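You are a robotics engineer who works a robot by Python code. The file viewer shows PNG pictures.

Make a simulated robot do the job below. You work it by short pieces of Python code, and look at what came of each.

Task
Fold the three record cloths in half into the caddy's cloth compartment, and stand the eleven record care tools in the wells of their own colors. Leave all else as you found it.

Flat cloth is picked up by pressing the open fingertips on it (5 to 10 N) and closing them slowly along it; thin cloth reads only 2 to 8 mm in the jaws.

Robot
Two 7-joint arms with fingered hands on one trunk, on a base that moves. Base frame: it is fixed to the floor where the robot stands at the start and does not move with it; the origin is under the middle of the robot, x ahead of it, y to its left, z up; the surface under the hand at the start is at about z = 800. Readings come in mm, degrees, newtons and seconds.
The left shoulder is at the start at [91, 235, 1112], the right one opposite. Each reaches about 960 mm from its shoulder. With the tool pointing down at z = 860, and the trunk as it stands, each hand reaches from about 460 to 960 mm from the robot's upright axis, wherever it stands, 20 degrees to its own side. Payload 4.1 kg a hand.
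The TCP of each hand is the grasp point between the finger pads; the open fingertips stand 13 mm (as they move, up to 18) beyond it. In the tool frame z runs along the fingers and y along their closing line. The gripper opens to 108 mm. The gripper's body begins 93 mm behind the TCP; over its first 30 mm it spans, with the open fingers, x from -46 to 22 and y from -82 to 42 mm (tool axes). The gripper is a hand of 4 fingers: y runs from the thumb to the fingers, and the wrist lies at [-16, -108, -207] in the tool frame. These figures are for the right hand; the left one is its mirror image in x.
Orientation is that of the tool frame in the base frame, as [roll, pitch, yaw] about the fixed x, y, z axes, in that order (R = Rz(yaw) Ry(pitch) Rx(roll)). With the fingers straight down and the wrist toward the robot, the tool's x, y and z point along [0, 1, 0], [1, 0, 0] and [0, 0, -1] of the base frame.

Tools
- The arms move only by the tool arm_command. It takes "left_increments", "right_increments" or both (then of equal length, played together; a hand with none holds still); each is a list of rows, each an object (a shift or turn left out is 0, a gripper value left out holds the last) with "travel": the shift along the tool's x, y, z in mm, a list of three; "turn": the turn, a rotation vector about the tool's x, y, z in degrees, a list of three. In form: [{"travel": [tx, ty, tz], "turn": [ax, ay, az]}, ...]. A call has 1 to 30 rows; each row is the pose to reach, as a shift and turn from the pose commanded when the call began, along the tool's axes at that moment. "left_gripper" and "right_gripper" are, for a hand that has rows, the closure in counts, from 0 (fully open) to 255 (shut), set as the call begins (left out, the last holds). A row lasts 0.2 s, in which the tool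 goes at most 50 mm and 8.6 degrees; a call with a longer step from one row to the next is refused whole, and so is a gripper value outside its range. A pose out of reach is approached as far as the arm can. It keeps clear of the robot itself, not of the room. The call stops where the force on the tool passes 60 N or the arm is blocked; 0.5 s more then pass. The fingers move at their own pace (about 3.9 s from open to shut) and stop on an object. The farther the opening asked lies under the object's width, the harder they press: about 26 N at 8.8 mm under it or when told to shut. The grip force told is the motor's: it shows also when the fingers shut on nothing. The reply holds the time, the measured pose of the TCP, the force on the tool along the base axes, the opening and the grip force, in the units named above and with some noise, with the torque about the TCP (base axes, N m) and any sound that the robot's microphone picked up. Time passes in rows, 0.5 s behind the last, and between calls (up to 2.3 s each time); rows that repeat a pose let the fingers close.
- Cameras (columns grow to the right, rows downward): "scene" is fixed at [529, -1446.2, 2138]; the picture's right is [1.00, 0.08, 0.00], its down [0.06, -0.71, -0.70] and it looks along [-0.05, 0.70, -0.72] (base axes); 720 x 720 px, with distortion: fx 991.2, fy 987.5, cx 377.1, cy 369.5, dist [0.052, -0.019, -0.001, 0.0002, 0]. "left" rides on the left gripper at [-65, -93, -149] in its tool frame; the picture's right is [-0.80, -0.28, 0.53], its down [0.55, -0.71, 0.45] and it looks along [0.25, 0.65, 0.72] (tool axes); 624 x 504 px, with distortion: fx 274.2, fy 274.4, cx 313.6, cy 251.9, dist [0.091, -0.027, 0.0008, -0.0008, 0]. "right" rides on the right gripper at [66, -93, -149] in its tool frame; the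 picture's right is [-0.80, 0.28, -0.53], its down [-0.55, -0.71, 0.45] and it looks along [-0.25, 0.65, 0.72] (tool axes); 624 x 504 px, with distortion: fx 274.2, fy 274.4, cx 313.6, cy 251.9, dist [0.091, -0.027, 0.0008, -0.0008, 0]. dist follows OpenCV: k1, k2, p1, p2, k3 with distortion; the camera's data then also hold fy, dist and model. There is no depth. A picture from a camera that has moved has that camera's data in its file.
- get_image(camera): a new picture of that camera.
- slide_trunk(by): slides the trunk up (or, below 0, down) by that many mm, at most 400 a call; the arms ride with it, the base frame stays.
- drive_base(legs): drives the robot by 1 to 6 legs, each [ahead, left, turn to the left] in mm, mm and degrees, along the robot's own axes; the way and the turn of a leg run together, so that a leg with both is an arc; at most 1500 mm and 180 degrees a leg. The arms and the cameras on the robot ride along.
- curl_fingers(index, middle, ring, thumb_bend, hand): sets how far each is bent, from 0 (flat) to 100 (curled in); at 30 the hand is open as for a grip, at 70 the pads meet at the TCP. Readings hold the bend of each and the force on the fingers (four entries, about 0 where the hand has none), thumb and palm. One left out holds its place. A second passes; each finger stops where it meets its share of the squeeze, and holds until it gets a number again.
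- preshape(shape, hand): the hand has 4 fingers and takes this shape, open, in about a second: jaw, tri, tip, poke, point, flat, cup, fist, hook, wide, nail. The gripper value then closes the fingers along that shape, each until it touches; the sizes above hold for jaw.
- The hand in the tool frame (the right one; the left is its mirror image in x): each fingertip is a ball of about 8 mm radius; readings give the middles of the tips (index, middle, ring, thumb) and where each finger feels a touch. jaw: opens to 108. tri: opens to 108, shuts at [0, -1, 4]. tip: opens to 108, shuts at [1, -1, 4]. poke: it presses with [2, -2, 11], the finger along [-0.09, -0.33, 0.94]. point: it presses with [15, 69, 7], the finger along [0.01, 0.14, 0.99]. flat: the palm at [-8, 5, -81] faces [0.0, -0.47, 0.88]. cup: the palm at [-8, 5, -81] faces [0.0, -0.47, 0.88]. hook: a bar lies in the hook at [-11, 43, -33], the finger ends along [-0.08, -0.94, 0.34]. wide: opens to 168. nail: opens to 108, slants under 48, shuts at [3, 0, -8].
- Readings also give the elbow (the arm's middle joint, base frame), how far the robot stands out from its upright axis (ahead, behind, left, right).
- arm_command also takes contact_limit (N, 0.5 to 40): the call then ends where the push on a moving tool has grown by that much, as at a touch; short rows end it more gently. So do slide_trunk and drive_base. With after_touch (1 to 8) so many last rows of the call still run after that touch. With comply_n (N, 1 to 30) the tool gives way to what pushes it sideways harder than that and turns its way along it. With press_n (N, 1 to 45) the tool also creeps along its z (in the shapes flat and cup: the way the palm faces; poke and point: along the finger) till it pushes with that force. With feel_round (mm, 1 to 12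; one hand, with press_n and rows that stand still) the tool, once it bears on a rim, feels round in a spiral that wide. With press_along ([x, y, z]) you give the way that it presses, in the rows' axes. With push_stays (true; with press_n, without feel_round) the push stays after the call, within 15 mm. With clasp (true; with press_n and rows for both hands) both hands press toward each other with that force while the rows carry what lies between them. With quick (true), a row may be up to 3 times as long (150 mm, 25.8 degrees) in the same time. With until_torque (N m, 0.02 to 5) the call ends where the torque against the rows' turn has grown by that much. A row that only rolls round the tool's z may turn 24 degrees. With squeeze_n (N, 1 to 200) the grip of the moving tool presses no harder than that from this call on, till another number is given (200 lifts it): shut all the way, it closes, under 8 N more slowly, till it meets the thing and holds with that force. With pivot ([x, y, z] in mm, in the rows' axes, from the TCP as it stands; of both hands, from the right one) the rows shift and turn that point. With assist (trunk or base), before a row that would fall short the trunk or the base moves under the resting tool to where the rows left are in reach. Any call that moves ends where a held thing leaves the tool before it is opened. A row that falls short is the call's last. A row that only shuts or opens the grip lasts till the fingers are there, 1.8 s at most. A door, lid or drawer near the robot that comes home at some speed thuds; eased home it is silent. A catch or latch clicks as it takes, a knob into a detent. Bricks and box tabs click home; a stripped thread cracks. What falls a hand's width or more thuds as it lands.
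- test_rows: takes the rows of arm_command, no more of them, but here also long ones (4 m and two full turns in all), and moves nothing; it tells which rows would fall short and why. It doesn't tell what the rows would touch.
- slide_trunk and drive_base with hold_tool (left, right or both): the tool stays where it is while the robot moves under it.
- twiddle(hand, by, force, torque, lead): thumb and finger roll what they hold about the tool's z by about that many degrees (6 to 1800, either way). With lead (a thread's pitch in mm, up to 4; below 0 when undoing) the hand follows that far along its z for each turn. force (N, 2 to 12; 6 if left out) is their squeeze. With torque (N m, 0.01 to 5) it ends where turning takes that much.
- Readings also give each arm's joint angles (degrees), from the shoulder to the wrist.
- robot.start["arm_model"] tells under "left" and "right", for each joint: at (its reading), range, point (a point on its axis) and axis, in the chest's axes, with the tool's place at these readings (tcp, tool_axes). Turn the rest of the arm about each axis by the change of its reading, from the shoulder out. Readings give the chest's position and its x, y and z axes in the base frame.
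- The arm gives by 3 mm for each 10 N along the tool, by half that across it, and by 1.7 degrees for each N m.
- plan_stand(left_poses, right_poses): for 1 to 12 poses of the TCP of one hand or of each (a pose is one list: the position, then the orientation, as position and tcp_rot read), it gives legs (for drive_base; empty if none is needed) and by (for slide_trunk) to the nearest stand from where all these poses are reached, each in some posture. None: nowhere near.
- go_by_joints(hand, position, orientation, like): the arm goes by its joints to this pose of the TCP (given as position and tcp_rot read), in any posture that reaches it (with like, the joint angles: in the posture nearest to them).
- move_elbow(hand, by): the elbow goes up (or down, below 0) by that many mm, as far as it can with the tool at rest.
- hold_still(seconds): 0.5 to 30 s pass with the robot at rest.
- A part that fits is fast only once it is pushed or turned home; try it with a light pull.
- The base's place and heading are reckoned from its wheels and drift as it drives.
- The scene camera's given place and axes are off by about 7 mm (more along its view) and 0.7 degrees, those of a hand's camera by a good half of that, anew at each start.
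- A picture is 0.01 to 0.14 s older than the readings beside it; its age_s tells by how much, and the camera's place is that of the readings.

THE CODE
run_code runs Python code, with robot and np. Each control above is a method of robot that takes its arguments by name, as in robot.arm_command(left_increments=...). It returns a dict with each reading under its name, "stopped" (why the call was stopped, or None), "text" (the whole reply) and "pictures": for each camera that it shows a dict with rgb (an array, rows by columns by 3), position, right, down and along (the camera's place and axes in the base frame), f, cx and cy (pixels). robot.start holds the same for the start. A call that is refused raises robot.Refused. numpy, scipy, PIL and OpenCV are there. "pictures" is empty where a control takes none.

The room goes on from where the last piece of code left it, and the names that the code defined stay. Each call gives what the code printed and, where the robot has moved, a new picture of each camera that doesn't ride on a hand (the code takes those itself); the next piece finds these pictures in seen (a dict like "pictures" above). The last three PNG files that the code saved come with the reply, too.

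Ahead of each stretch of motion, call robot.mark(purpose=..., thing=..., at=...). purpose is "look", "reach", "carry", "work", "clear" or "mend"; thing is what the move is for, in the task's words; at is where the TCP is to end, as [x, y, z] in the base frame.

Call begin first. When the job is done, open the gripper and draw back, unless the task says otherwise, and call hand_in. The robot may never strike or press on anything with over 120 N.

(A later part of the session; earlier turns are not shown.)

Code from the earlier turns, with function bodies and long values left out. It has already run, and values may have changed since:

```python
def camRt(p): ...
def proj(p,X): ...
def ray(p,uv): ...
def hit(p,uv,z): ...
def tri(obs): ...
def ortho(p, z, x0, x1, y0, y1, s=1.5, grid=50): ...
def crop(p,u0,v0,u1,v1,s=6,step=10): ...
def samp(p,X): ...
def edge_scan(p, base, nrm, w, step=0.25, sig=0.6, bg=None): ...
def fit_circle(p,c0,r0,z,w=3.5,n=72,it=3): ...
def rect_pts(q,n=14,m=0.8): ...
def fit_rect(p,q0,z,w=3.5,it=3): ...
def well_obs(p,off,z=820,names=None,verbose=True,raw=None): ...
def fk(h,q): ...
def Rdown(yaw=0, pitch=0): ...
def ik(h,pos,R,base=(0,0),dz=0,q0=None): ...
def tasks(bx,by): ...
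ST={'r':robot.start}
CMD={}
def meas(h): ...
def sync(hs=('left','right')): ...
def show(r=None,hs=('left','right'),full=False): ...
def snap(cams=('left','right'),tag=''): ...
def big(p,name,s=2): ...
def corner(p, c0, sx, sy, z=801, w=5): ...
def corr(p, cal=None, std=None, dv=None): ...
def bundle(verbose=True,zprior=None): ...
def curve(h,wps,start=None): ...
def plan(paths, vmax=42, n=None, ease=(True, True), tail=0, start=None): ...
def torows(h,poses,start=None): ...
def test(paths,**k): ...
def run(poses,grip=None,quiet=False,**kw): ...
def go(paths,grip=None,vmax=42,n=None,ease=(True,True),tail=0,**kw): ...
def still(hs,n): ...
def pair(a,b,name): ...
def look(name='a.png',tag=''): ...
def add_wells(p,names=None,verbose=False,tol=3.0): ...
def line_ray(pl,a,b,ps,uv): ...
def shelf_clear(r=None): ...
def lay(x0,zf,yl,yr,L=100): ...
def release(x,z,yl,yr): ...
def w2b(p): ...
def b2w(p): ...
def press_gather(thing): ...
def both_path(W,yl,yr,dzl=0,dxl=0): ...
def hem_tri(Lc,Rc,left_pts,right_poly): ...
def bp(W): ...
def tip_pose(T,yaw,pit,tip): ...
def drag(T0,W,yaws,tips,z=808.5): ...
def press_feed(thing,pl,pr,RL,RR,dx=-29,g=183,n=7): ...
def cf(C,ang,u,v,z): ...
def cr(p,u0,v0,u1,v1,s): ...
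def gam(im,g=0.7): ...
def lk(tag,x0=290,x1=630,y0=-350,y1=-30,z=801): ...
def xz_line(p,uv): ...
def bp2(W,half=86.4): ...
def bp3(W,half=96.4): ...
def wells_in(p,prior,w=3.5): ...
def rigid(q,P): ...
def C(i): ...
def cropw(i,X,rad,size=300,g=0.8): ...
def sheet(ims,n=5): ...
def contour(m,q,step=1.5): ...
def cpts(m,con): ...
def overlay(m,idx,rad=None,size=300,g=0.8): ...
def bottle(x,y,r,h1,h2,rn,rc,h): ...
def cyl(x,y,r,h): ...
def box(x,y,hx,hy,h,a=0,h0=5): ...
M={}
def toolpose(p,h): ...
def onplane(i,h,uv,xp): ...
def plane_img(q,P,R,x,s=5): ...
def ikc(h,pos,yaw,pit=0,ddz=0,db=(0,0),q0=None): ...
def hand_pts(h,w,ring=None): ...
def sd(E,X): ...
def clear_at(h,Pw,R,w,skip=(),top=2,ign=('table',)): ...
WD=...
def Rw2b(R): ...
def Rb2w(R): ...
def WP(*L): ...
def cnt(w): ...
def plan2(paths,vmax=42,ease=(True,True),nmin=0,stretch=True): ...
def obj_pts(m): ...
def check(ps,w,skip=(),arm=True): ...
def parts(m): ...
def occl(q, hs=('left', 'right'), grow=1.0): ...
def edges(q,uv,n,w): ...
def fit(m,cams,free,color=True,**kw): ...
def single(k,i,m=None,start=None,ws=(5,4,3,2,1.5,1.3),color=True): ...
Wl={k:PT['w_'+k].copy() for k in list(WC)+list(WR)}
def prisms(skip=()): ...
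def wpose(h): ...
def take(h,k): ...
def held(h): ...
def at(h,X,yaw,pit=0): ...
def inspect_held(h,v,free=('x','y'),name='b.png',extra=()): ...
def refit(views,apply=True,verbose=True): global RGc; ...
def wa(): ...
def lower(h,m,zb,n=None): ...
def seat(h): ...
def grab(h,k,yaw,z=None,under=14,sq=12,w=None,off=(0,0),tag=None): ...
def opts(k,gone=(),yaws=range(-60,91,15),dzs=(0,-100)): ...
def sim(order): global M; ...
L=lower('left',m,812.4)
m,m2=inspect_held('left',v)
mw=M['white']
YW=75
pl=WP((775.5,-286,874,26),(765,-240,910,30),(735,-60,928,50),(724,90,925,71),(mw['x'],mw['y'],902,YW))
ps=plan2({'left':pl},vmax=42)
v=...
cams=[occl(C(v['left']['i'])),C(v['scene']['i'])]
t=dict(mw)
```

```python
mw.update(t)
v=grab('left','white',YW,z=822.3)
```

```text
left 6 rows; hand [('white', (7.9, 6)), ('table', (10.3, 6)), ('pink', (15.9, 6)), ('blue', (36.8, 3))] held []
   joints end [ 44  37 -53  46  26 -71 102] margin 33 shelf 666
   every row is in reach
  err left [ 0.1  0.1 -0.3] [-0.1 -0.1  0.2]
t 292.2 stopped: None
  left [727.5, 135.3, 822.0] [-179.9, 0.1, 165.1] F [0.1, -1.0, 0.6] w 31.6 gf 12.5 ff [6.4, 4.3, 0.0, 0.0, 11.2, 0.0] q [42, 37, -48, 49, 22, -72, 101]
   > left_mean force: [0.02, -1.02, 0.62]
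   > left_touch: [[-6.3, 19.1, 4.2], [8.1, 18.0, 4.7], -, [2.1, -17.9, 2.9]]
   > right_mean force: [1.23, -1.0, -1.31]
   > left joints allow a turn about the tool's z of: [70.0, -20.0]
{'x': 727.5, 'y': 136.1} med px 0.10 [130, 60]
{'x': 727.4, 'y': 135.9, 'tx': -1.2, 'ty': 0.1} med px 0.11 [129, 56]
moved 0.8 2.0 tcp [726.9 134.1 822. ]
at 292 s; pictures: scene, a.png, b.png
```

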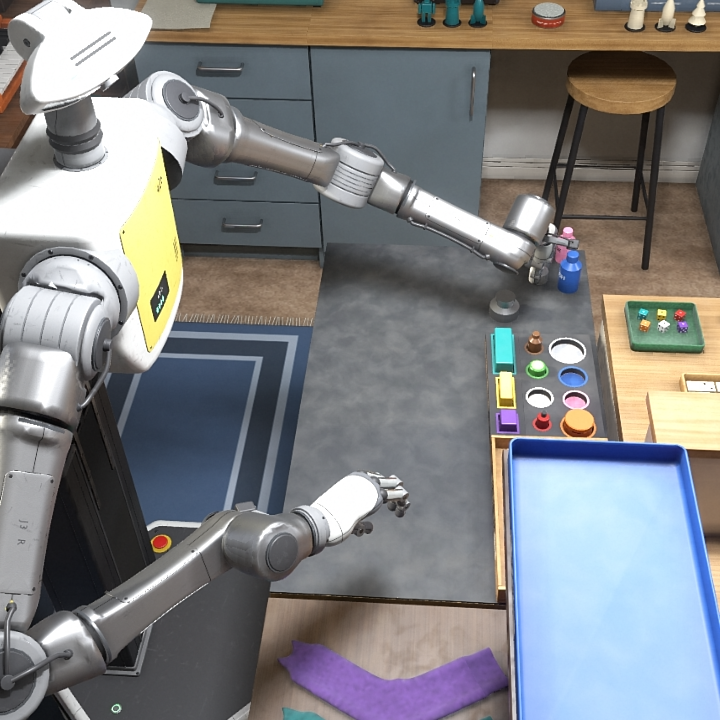

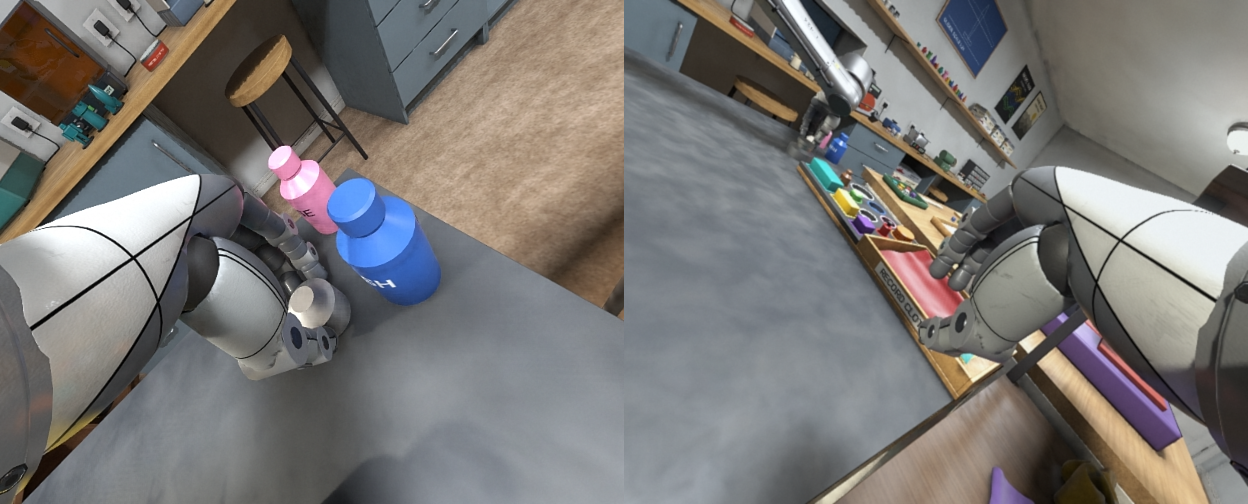

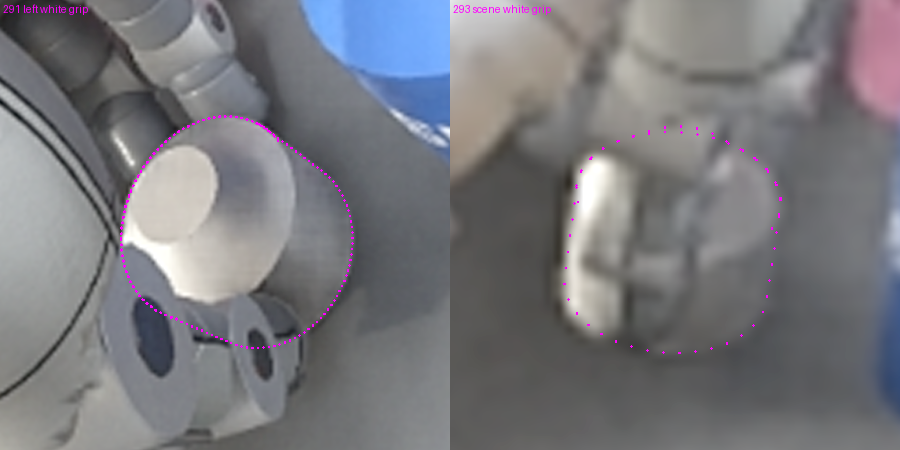

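```python
take('left','white'); W=Wl['white']
for yaw in(-45,-40,-35,-30,15,20,25,30,35): 
    p,R=at('left',(W[0],W[1],814.5),yaw); print(yaw,clear_at('left',b2w(p),Rdown(yaw),46,('white',),4,ign=('table',)))
```

```text
left white in hand [ 0.  2. 22.]
-45 [(1.5, 'caddy'), (14.2, 'orange'), (16.5, 'red'), (17.5, 'yellow')]
-40 [(1.5, 'caddy'), (15.2, 'yellow'), (16.2, 'orange'), (19.9, 'red')]
-35 [(1.5, 'caddy'), (13.1, 'yellow'), (18.0, 'orange'), (23.4, 'red')]
-30 [(1.5, 'caddy'), (11.2, 'yellow'), (18.1, 'orange'), (26.7, 'red')]
15 [(1.5, 'caddy'), (5.3, 'yellow'), (17.4, 'green'), (33.1, 'purple')]
20 [(1.5, 'caddy'), (5.9, 'yellow'), (14.4, 'green'), (30.3, 'purple')]
25 [(1.5, 'caddy'), (6.7, 'yellow'), (11.6, 'green'), (27.6, 'purple')]
30 [(1.5, 'caddy'), (7.9, 'yellow'), (8.9, 'green'), (25.2, 'purple')]
35 [(1.5, 'caddy'), (6.2, 'green'), (9.3, 'yellow'), (23.2, 'purple')]
at 292 s; pictures: none, as the robot has not moved
```

```python
YP=28
pl=[at('left',(mw['x']-2,mw['y']-2,835),YW),at('left',(718,95,878),72),at('left',(715,-40,895),52),at('left',(714,-170,884),33),at('left',(W[0],W[1]+5,856),YP),at('left',(W[0],W[1],830),YP)]
ps=plan2({'left':pl},vmax=38)
if check(ps,{'left':38}):
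    robot.mark(purpose='carry',thing='white record care tool',at=[float(x) for x in ps['left'][-1][0]])
    r=run(ps)
    v=look('a.png','white over well')
    refit([v['scene'],v['left']])
    m,m2=inspect_held('left',v)
```

```text
left 14 rows; hand [('table', (15.6, 1)), ('yellow', (15.8, 14)), ('green', (16.9, 14)), ('caddy', (17.0, 14))] held [('caddy', (7.0, 14)), ('blue', (22.9, 1)), ('yellow', (30.5, 14))]
   joints end [ 56  35 -83  84  26 -73 106] margin 28 shelf 383
   every row is in reach
  err left [-0.3  0.3 -0.1] [0.3 0.1 0. ]
t 296.2 stopped: None
  left [711.4, -219.5, 851.9] [180.0, -0.3, 117.9] F [-0.8, -0.5, 0.5] w 31.3 gf 12.1 ff [6.2, 4.5, 0.0, 0.1, 10.9, 0.0] q [43, 29, -62, 83, 14, -79, 91]
   > left_touch: [[-6.0, 19.5, 4.2], [8.2, 17.9, 3.2], -, [1.9, -18.1, 2.8]]
   > left joints allow a turn about the tool's z of: [80.0, -80.0]
caddy [-0.21 -3.97  0.4 ] was [-0.42 -3.99  0.4 ] {'s:pink': [0.1, 0.1], 'l:pink': [-0.1, -0.1]}
{'x': 712.6, 'y': -219.2} med px 0.11 [132]
{'x': 712.4, 'y': -219.3, 'tx': -0.8, 'ty': 1.4} med px 0.11 [131]
expected [ 713.2 -219.6  829.9] seen-expected [-0.6  0.4] seen-well [-1.1  0.8] a 0
at 296 s; pictures: scene, a.png, b.png
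```

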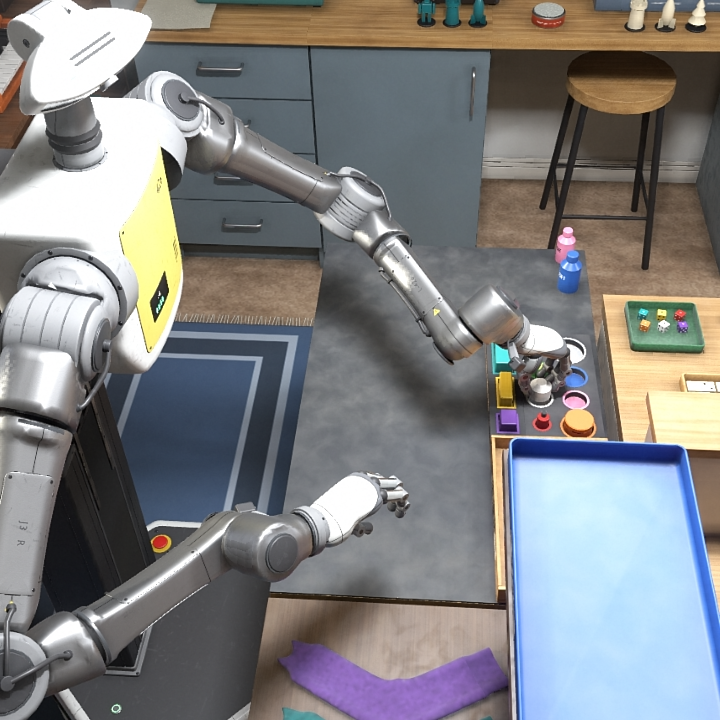

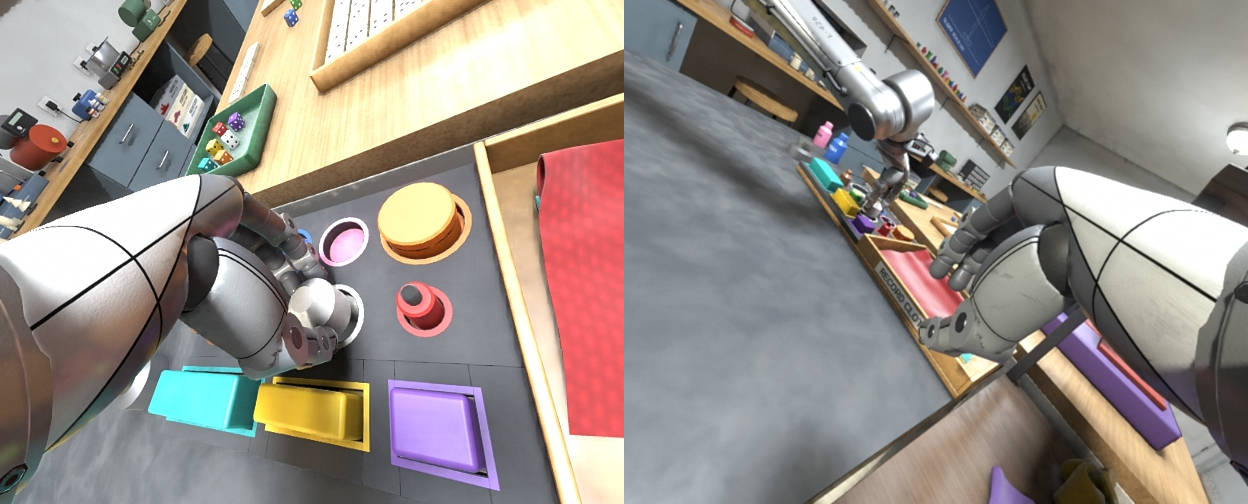

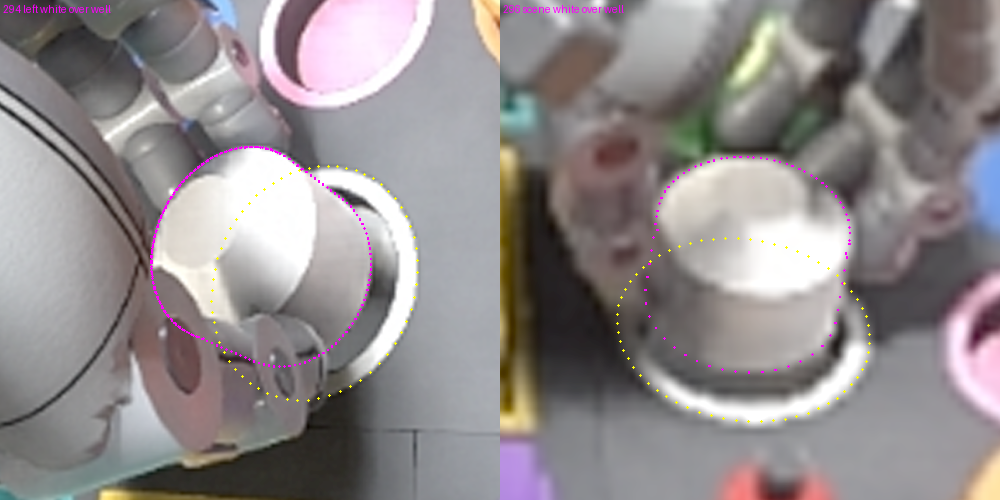

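```python
m['x']=(m['x']+m2['x'])/2; m['y']=(m['y']+m2['y'])/2
L=lower('left',m,814.2)
robot.mark(purpose='carry',thing='white record care tool',at=[float(x) for x in L[-1][0]])
r=run({'left':L},contact_limit=8)
v=look('a.png','white low')
m,m2=inspect_held('left',v)
```

```text
err left [0.  0.7 0.6] [0.3 0.1 0. ]
t 297.5 stopped: None
  left [712.9, -219.9, 836.9] [180.0, -0.3, 117.9] F [0.2, -0.7, 2.0] w 31.3 gf 12.3 ff [7.4, 4.9, 0.1, 0.0, 11.3, 0.0] q [42, 28, -63, 80, 13, -77, 91]
   > left_touch: [[-7.5, 19.1, 4.9], [7.8, 18.4, 5.0], -, [1.7, -16.9, 3.2]]
   > left joints allow a turn about the tool's z of: [70.0, -70.0]
{'x': 714.0, 'y': -219.6} med px 0.12 [121]
{'x': 714.0, 'y': -219.8, 'tx': -0.8, 'ty': 0.3} med px 0.11 [118]
expected [ 714.7 -220.   814.9] seen-expected [-0.8  0.4] seen-well [0.2 0.4] a 0
at 298 s; pictures: scene, a.png, b.png
```

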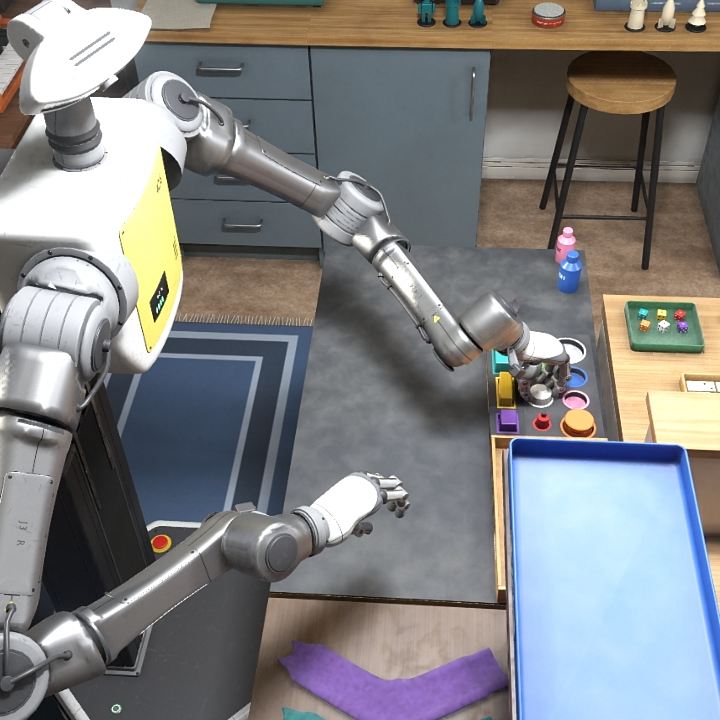

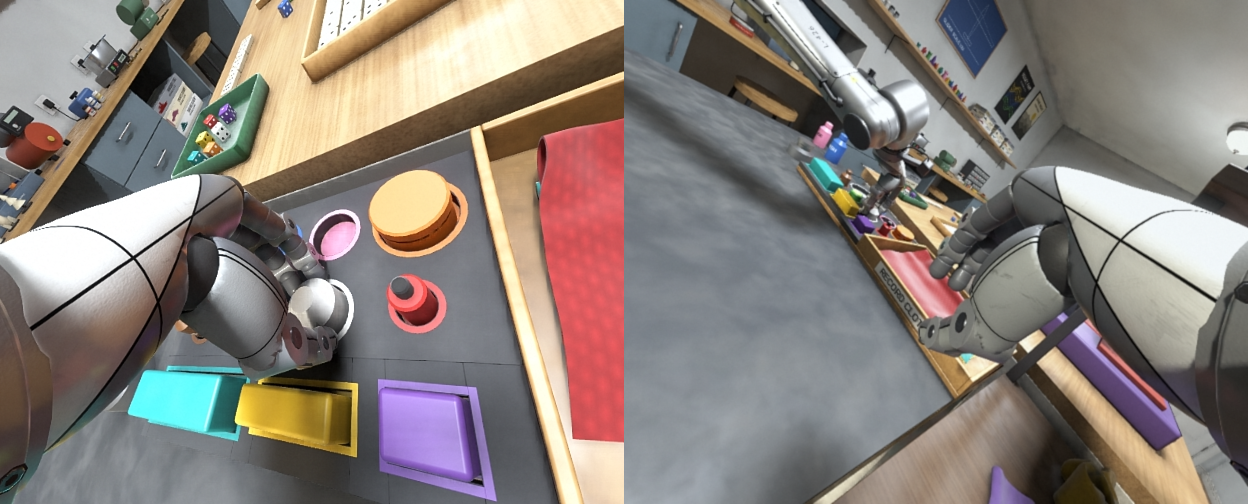

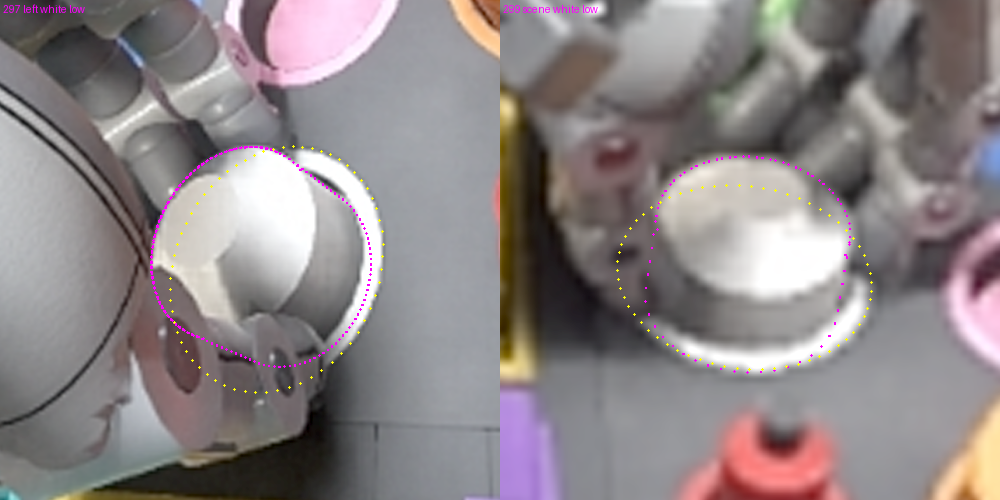

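```python
robot.mark(purpose='clear',thing='white record care tool',at=[float(x) for x in CMD['left'][0]])
r=run(still(('left',),1),grip={'left':cnt(45)}); seat('left')
mp=M['pink']; YK=28; DZ=90
print(r['right_elbow'],r['right_position'],clear_at('right',np.array(r['right_position'])-[0,0,DZ],CMD['right'][1],30,(),3,ign=()))
pl=WP((713,-220.5,872,28),(720,-180,915,28),(745,0,945,28),(775,165,945,28),(mp['x'],mp['y'],846+DZ,YK))
ps=plan2({'left':pl},vmax=44)
if check(ps,{'left':53}):
    robot.mark(purpose='reach',thing='pink record care tool',at=[float(x) for x in ps['left'][-1][0]])
    r=run(ps,grip={'left':cnt(54)})
    v=look('a.png','pink hover')
    fit(mp,[occl(C(v['left']['i'])),C(v['scene']['i'])],['x','y'],ws=(4,3,2,1.5,1.3)); print(wpose('left')[0])
    sheet(overlay(mp,[v['left']['i'],v['scene']['i']],size=400),2).save('b.png')
```

```text
err left [0.  0.7 0.5] [0.3 0.1 0. ]
t 299.0 stopped: None
  left [712.9, -219.9, 836.8] [180.0, -0.3, 117.9] F [-0.1, -0.7, 2.1] w 49.1 gf 7.3 ff [0.6, 0.5, 0.0, 0.0, 0.2, 0.0] q [42, 28, -63, 80, 13, -77, 91]
   > left_mean force: [0.02, -0.65, 2.36]
   > left_touch: [[-12.6, 34.6, 12.8], [13.3, 31.8, 13.3], -, -]
   > right_mean force: [0.66, -1.0, -1.41]
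   > left joints allow a turn about the tool's z of: [70.0, -70.0]
[50.0, -960.0, 1132.0] [448.6, -598.8, 968.9] [(56.8, 'table'), (143.3, 'nearwall'), (145.3, 'comp')]
left 14 rows; hand [('caddy', (7.2, 1)), ('yellow', (7.3, 1)), ('white', (7.9, 1)), ('green', (18.8, 1))] held []
   joints end [ 52  53 -60  49  55 -43  46] margin 33 shelf 383
   every row is in reach
  err left [-0.   0.   0.2] [ 0.2  0.  -0.1]
t 303.1 stopped: None
  left [784.0, 205.9, 936.2] [179.9, -0.2, 117.8] F [-0.7, -0.5, 1.4] w 52.9 gf 0.0 ff [0.1, 0.1, 0.0, 0.0, 0.0, 0.0] q [48, 53, -49, 52, 48, -47, 44]
   > left joints allow a turn about the tool's z of: [20.0, -40.0]
{'x': 783.5, 'y': 204.5} med px 0.10 [137, 59]
[783.322086   204.84604133 936.2       ]
at 303 s; pictures: scene, a.png, b.png
```

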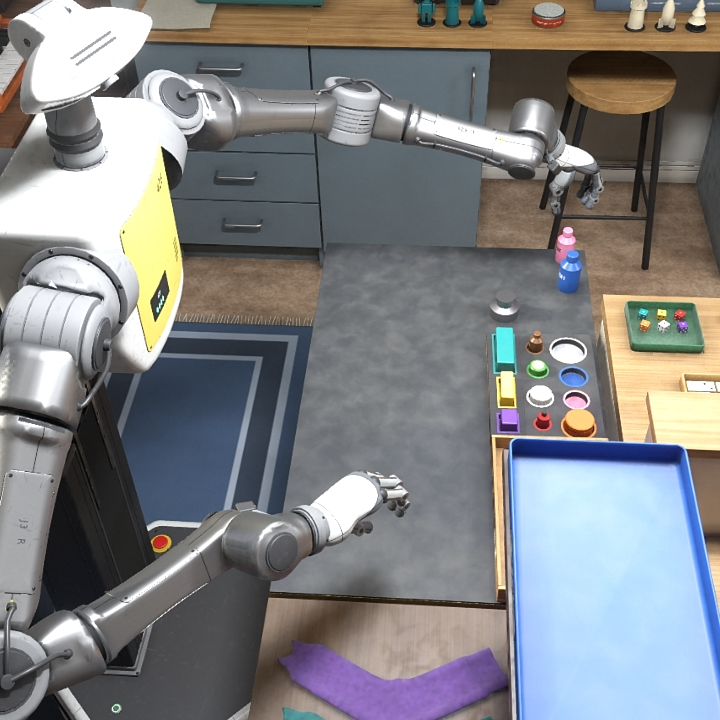

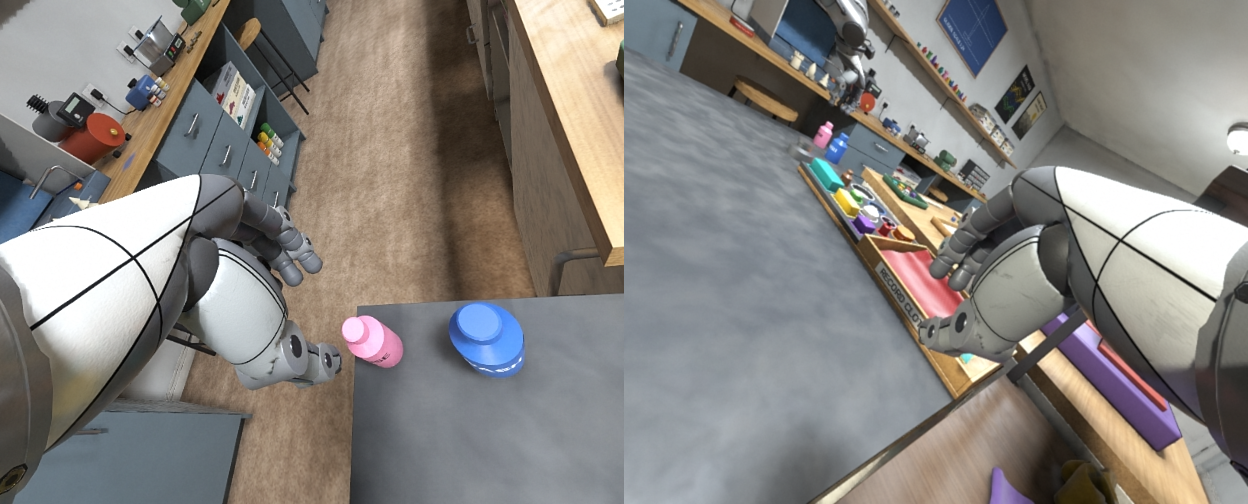

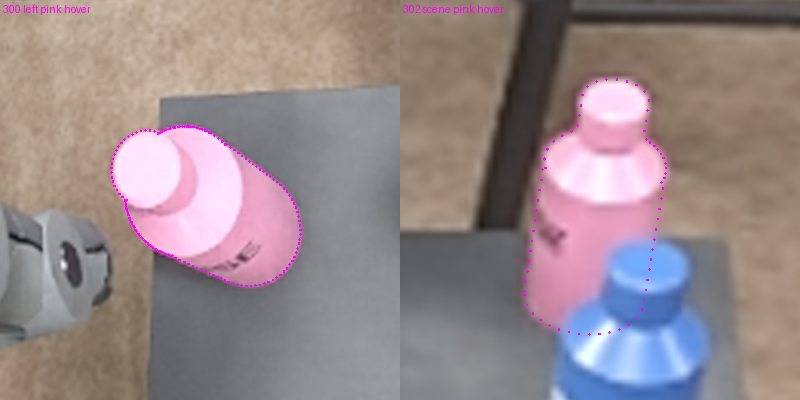

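```python
P,R=wpose('left')
for dz in(30,60,90): print(clear_at('left',P-[0,0,dz],R,53,(),3,ign=()))
robot.mark(purpose='reach',thing='pink record care tool',at=[float(x) for x in CMD['left'][0]-[0,0,DZ]])
r=robot.slide_trunk(by=-DZ); ST['r']=r; sync(); show(r,('left','right')); cp=np.array(r['chest position'])
v=look('a.png','pink down')
fit(mp,[occl(C(v['left']['i'])),C(v['scene']['i'])],['x','y'],ws=(4,3,2,1.5,1.3)); print(wpose('left')[0])
```

```text
[(28.8, 'pink'), (66.8, 'blue'), (94.2, 'table')]
[(16.9, 'pink'), (57.2, 'blue'), (64.2, 'table')]
[(8.6, 'pink'), (34.2, 'table'), (53.9, 'blue')]
t 304.8 stopped: None
  left [783.5, 205.7, 846.5] [179.9, -0.1, 117.9] F [1.1, -0.6, 0.5] w 52.9 gf 0.1 ff [0.1, 0.0, 0.0, 0.0, 0.1, 0.0] q [48, 53, -51, 52, 49, -46, 45]
  right [448.5, -597.3, 879.4] [149.8, 0.3, 135.0] F [0.9, -1.4, -0.1] w 29.7 gf 0.1 ff [0.0, 0.0, 0.0, 0.0, 0.1, 0.0] q [-9, 62, -36, 134, 11, -16, 29]
{'x': 783.2, 'y': 204.4} med px 0.10 [161, 65]
[782.8224451  204.64514591 846.5       ]
at 305 s; pictures: scene, a.png
```

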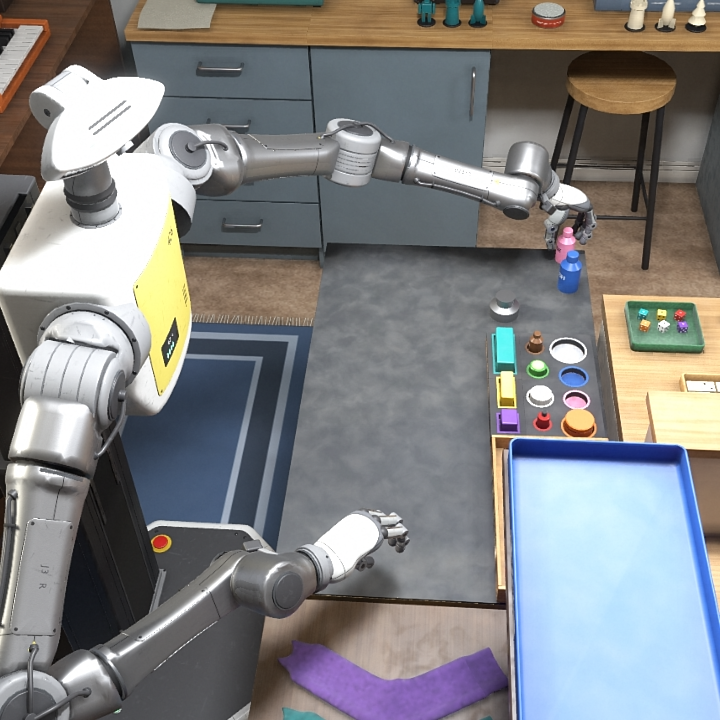

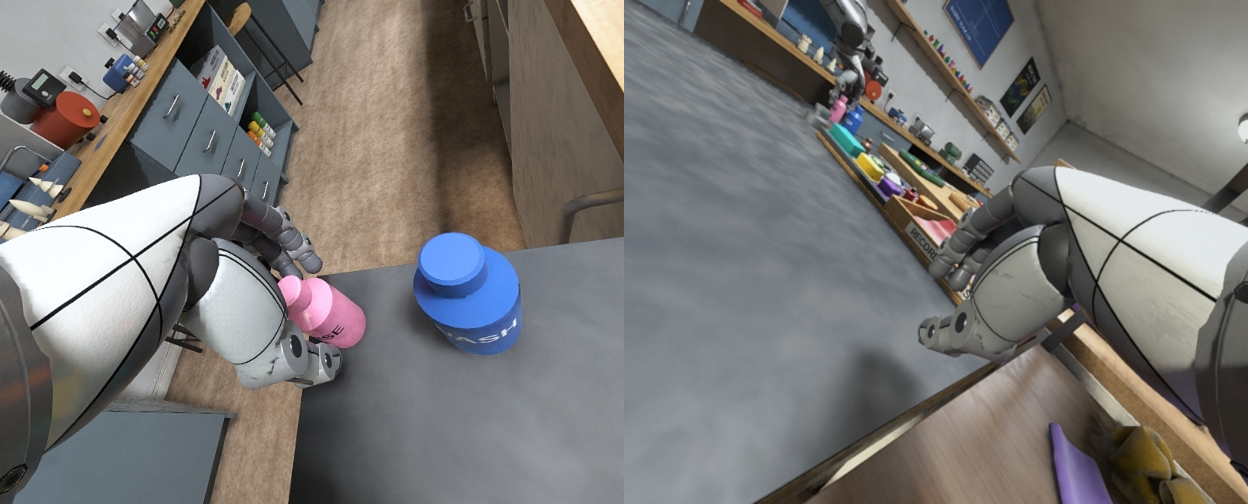

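```python
def close_on(h,k,sq=12,under=14,want=(0.3,2.0),n=4):
    m=M[k]; P,R=wpose(h); d=R.T@(np.array([m['x'],m['y'],P[2]])-P); s=R@np.array([d[0]-want[0],d[1]-want[1],0]); s[2]=0
    print('shift',np.round(s,1)); p,Rc=CMD[h]
    r=run({h:[(p+s,Rc)]*n},grip={h:cnt(WD[k]-under)},squeeze_n=sq)
    v=look('a.png',k+' grip')
    m0=dict(m); fit(m,[occl(C(v[h]['i'])),C(v['scene']['i'])],['x','y'],ws=(4,3,2,1.5,1.3))
    mt=dict(m); fit(mt,[occl(C(v[h]['i'])),C(v['scene']['i'])],['x','y','tx','ty'],ws=(2,1.5,1.3))
    print('moved',round(m['x']-m0['x'],1),round(m['y']-m0['y'],1),'tcp',np.round(wpose(h)[0],1))
    sheet(overlay(mt,[v[h]['i'],v['scene']['i']],size=450,g=0.7),2).save('b.png')
    return v,mt
v,mt=close_on('left','pink',sq=14)
```

```text
shift [-1.2 -1.4  0. ]
  err left [ 0.4  0.3 -0.9] [0. 0. 0.]
t 306.1 stopped: None
  left [782.7, 204.6, 845.6] [179.9, -0.1, 117.9] F [1.5, 0.3, 0.5] w 31.3 gf 14.2 ff [7.0, 3.7, 0.0, 0.1, 10.9, 0.0] q [48, 53, -51, 53, 48, -46, 46]
   > left_mean force: [1.53, 0.14, 0.37]
   > left_touch: [[-7.0, 17.6, 3.5], [8.2, 17.7, 3.9], -, [1.1, -15.5, 2.9]]
   > right_mean force: [0.96, -1.35, -0.08]
   > left joints allow a turn about the tool's z of: [20.0, -40.0]
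{'x': 784.2, 'y': 204.2} med px 0.10 [126, 65]
{'x': 784.0, 'y': 204.4, 'tx': 0.6, 'ty': 0.3} med px 0.10 [131, 65]
moved 1.0 -0.3 tcp [782.  203.5 845.6]
at 306 s; pictures: scene, a.png, b.png
```

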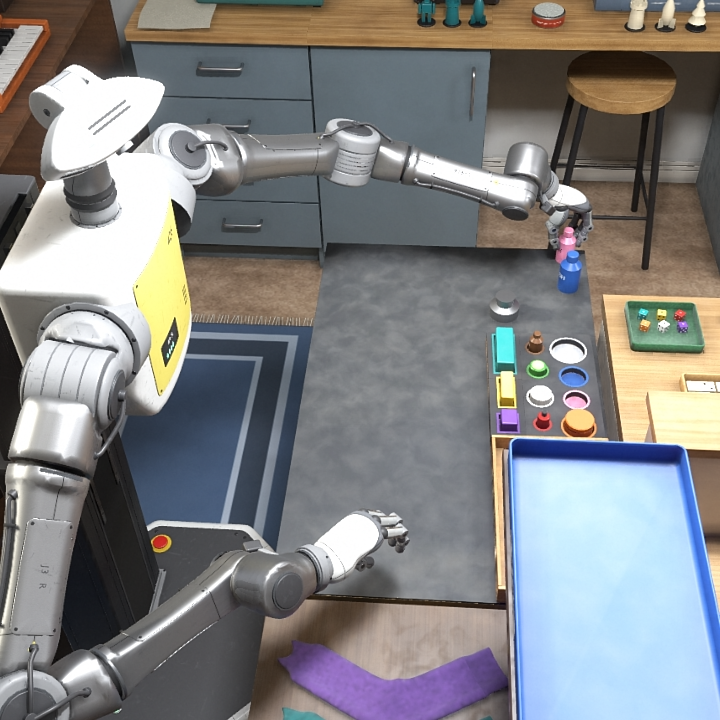

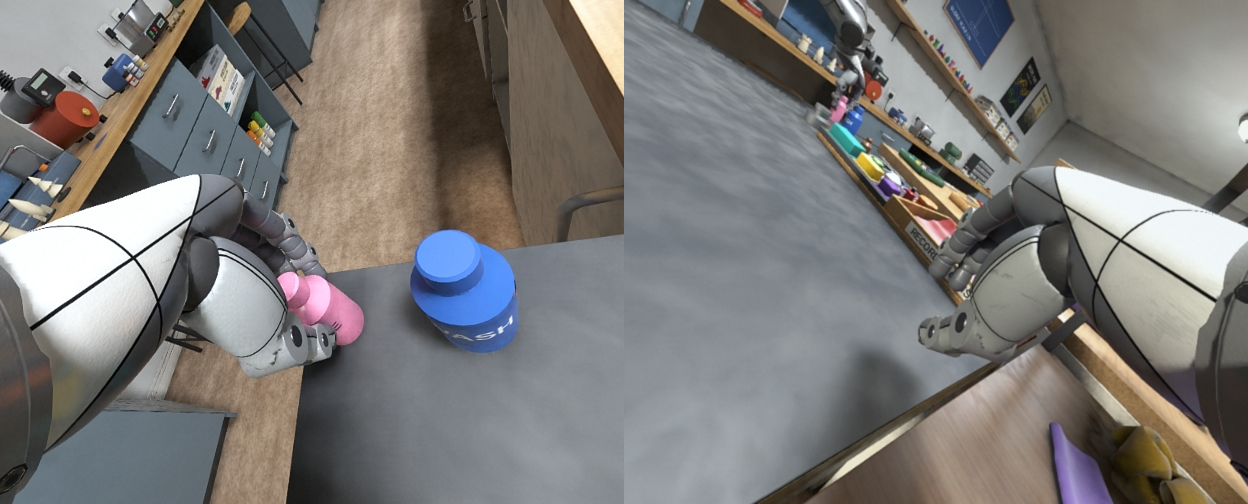

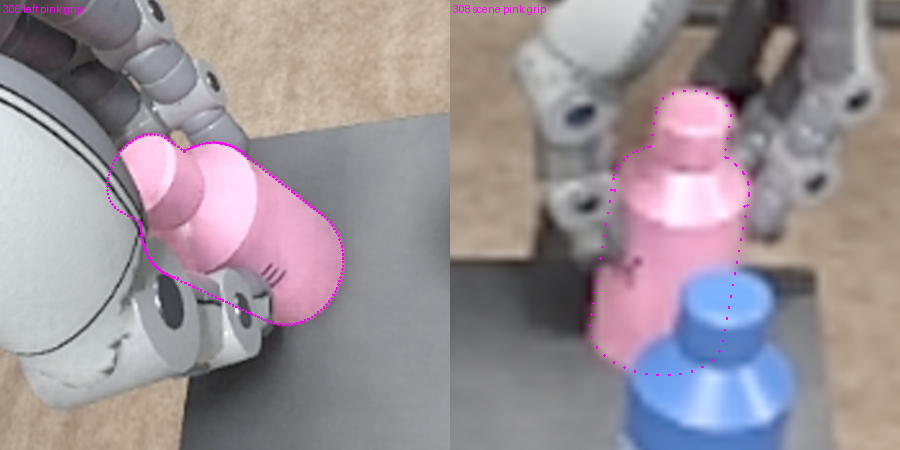

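```python
take('left','pink'); W=Wl['pink']; YP=22
pl=[at('left',(mp['x']-6,mp['y'],830),YK),at('left',(738,175,868),27),at('left',(722,100,880),26),at('left',(750,-60,880),24),at('left',(775,-195,862),YP),at('left',(W[0],W[1],830),YP)]
ps=plan2({'left':pl},vmax=40)
if check(ps,{'left':36}):
    robot.mark(purpose='carry',thing='pink record care tool',at=[float(x) for x in ps['left'][-1][0]])
    r=run(ps)
    v=look('a.png','pink over well')
    refit([v['scene'],v['left']],apply=False)
    m,m2=inspect_held('left',v)
```

```text
left pink in hand [-0.6  2.2 45.6]
left 16 rows; hand [('white', (32.7, 16)), ('blue', (35.6, 5)), ('table', (39.8, 1)), ('caddy', (40.6, 16))] held [('caddy', (7.0, 16)), ('orange', (21.7, 16)), ('white', (26.9, 16))]
   joints end [ 61  35 -70  82  33 -75  87] margin 37 shelf 388
   every row is in reach
  err left [-0.2  0.9  0.5] [-0.1 -0.2  0. ]
t 310.6 stopped: None
  left [775.4, -220.7, 876.1] [179.9, 0.2, 111.9] F [-0.6, -0.8, -0.2] w 30.8 gf 13.7 ff [7.2, 3.8, 0.1, 0.0, 11.3, 0.1] q [54, 33, -60, 83, 26, -80, 81]
   > left_touch: [[-6.5, 17.4, 4.3], [7.9, 18.2, 4.6], -, [1.6, -15.8, 3.7]]
   > left joints allow a turn about the tool's z of: [110.0, -70.0]
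too few wells [] []
{'x': 777.7, 'y': -221.6} med px 0.10 [85]
{'x': 777.7, 'y': -221.3, 'tx': 0.1, 'ty': -0.1} med px 0.10 [88]
expected [ 777.9 -221.6  830.5] seen-expected [-0.2 -0. ] seen-well [-0.2  0.8] a 0
at 311 s; pictures: scene, a.png, b.png
```

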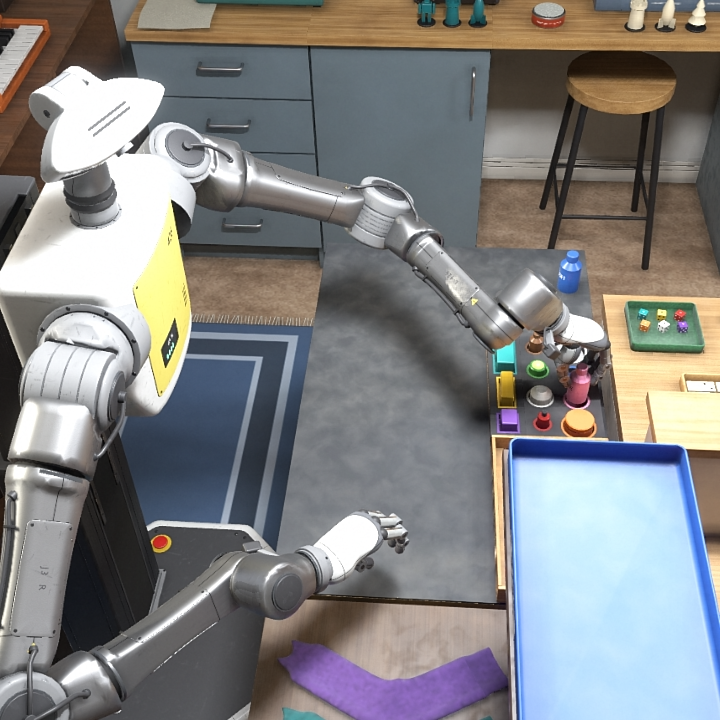

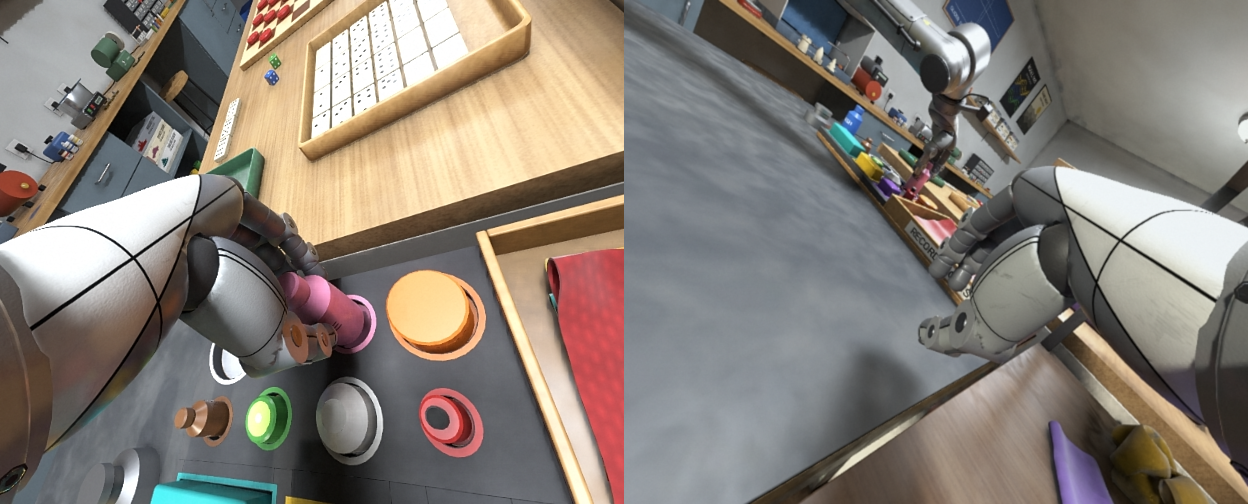

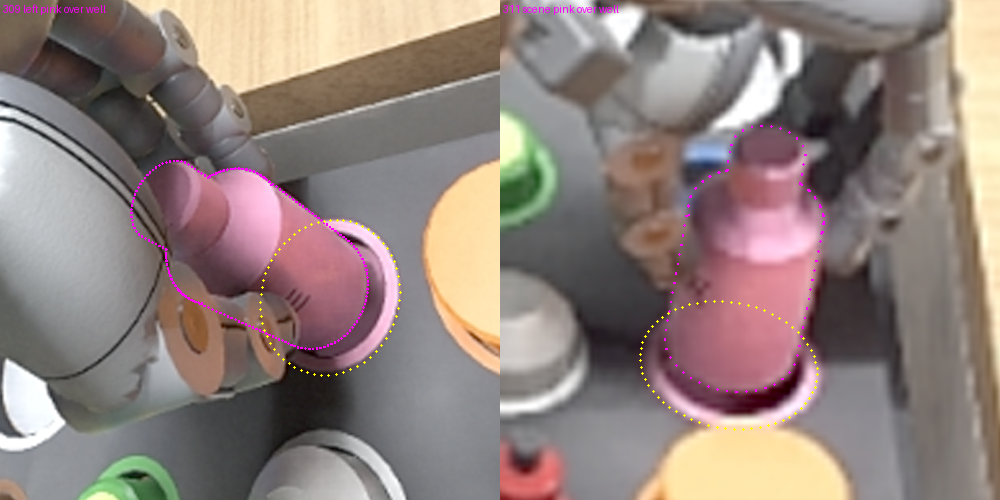

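```python
m['x']-=0.4
L=lower('left',m,811.2)
robot.mark(purpose='carry',thing='pink record care tool',at=[float(x) for x in L[-1][0]])
r=run({'left':L},contact_limit=8)
v=look('a.png','pink low')
m,m2=inspect_held('left',v)
```

```text
err left [0.1 0.8 1.2] [-0.1 -0.2  0. ]
t 312.0 stopped: None
  left [776.2, -221.6, 857.5] [179.9, 0.2, 111.9] F [-0.1, 0.1, 2.6] w 30.8 gf 14.3 ff [7.0, 3.7, 0.1, 0.0, 10.9, 0.0] q [53, 32, -60, 81, 25, -78, 81]
   > left_touch: [[-6.5, 17.7, 4.0], [6.4, 16.7, 4.3], -, [1.6, -15.9, 2.1]]
   > left joints allow a turn about the tool's z of: [110.0, -70.0]
{'x': 778.4, 'y': -222.7} med px 0.11 [109]
{'x': 778.2, 'y': -222.5, 'tx': 0.1, 'ty': 0.1} med px 0.11 [111]
expected [ 778.7 -222.5  811.9] seen-expected [-0.3 -0.2] seen-well [ 0.5 -0.3] a 0
at 312 s; pictures: scene, a.png, b.png
```

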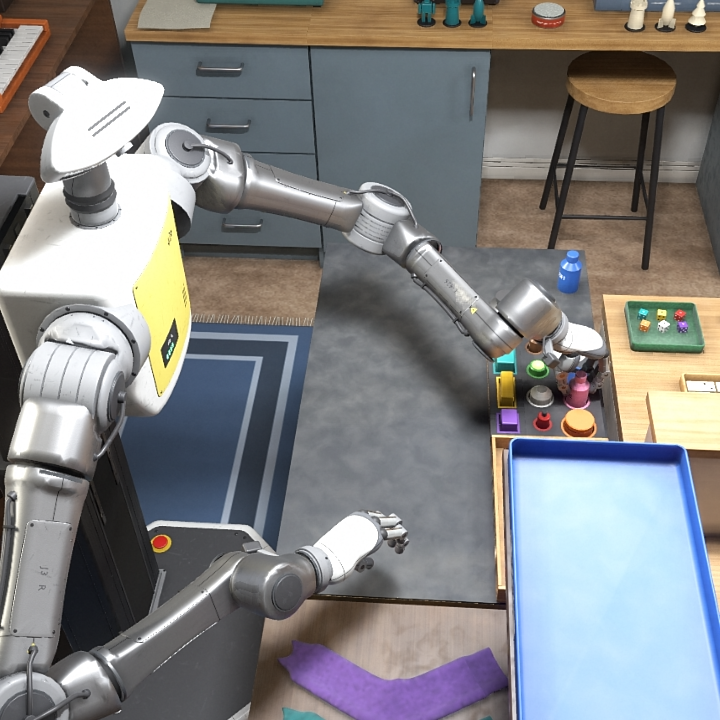

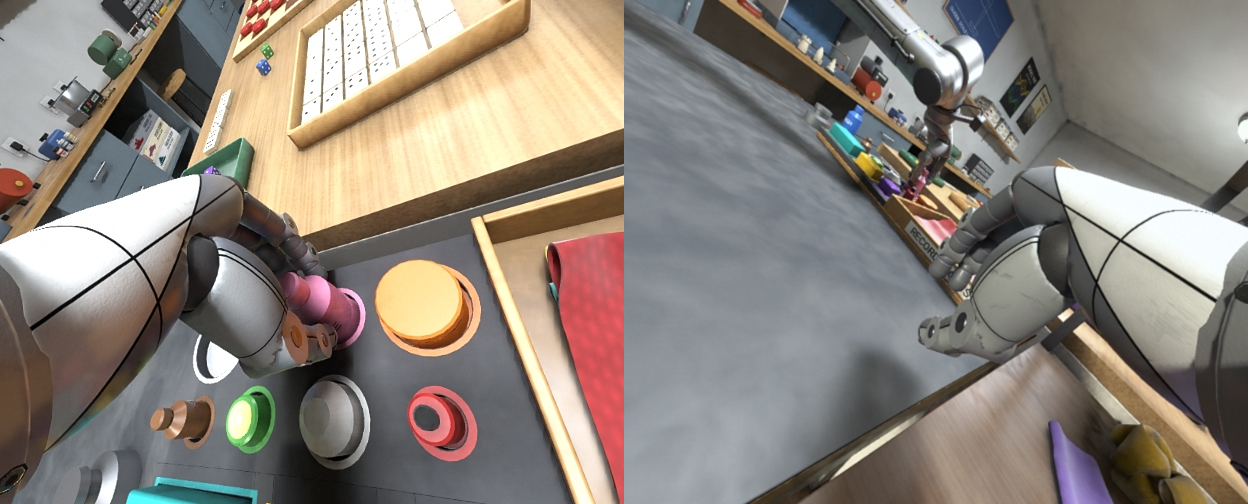

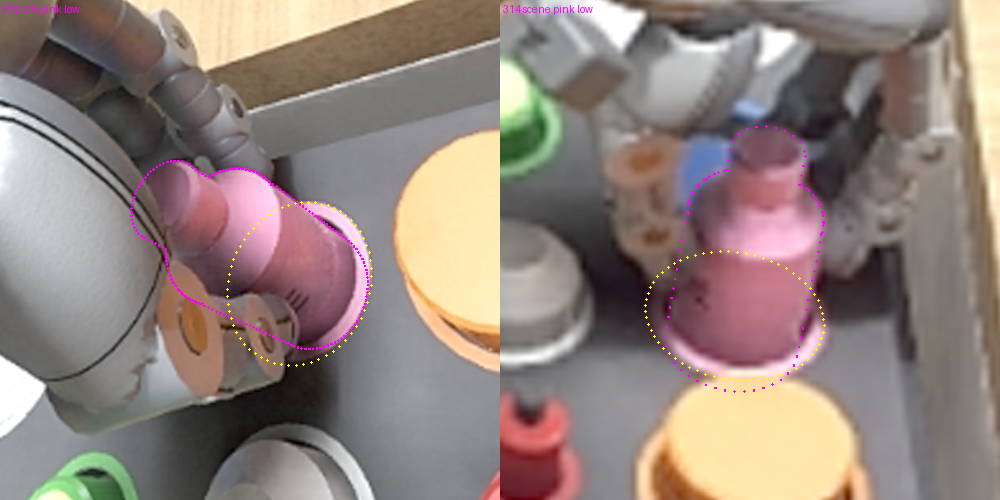

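```python
robot.mark(purpose='clear',thing='pink record care tool',at=[float(x) for x in CMD['left'][0]])
r=run(still(('left',),1),grip={'left':cnt(52)}); seat('left'); M['pink']['z']=811.5
mb=M['blue']; YB=20
pl=WP((777,-222.5,895,22),(776,-200,928,22),(778,-50,940,21),(784,85,932,20),(mb['x']-1.9,mb['y']-0.9,912,YB))
ps=plan2({'left':pl},vmax=42)
if check(ps,{'left':53}):
    robot.mark(purpose='reach',thing='blue record care tool',at=[float(x) for x in ps['left'][-1][0]])
    r=run(ps,grip={'left':cnt(60)})
    v=look('a.png','blue hover')
    refit([v['scene'],v['left']],apply=False)
    fit(mb,[occl(C(v['left']['i'])),C(v['scene']['i'])],['x','y'],ws=(4,3,2,1.5,1.3)); print(wpose('left')[0])
    sheet(overlay(mb,[v['left']['i'],v['scene']['i']],size=400),2).save('b.png')
```

```text
err left [0.1 1.  0.6] [-0.1 -0.2  0. ]
t 313.4 stopped: None
  left [776.2, -221.4, 856.9] [179.9, 0.2, 111.9] F [-0.4, -0.1, 1.3] w 52.1 gf 0.1 ff [0.0, 0.1, 0.0, 0.0, 0.0, 0.0] q [53, 32, -60, 81, 25, -78, 81]
   > left_mean force: [-0.32, -0.11, 2.02]
   > right_mean force: [0.71, -0.9, 2.17]
   > left joints allow a turn about the tool's z of: [110.0, -70.0]
left 12 rows; hand [('pink', (8.0, 1)), ('white', (18.7, 1)), ('blue', (23.2, 12)), ('caddy', (27.0, 1))] held []
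   joints end [ 54  60 -61  71  52 -52  53] margin 34 shelf 387
   every row is in reach
  err left [-0.2  0.9 -0. ] [ 0.  -0.1  0. ]
t 316.9 stopped: None
  left [784.9, 115.7, 912.0] [179.9, 0.0, 109.9] F [0.1, -0.3, 0.5] w 59.1 gf 0.1 ff [0.0, 0.0, 0.0, 0.1, 0.0, 0.1] q [48, 58, -49, 73, 46, -57, 49]
   > left joints allow a turn about the tool's z of: [60.0, -80.0]
too few wells ['s:silver'] [[1.1, 0.2]]
{'x': 786.2, 'y': 114.6} med px 0.10 [195, 92]
[784.38367653 114.64779841 912.        ]
at 317 s; pictures: scene, a.png, b.png
```

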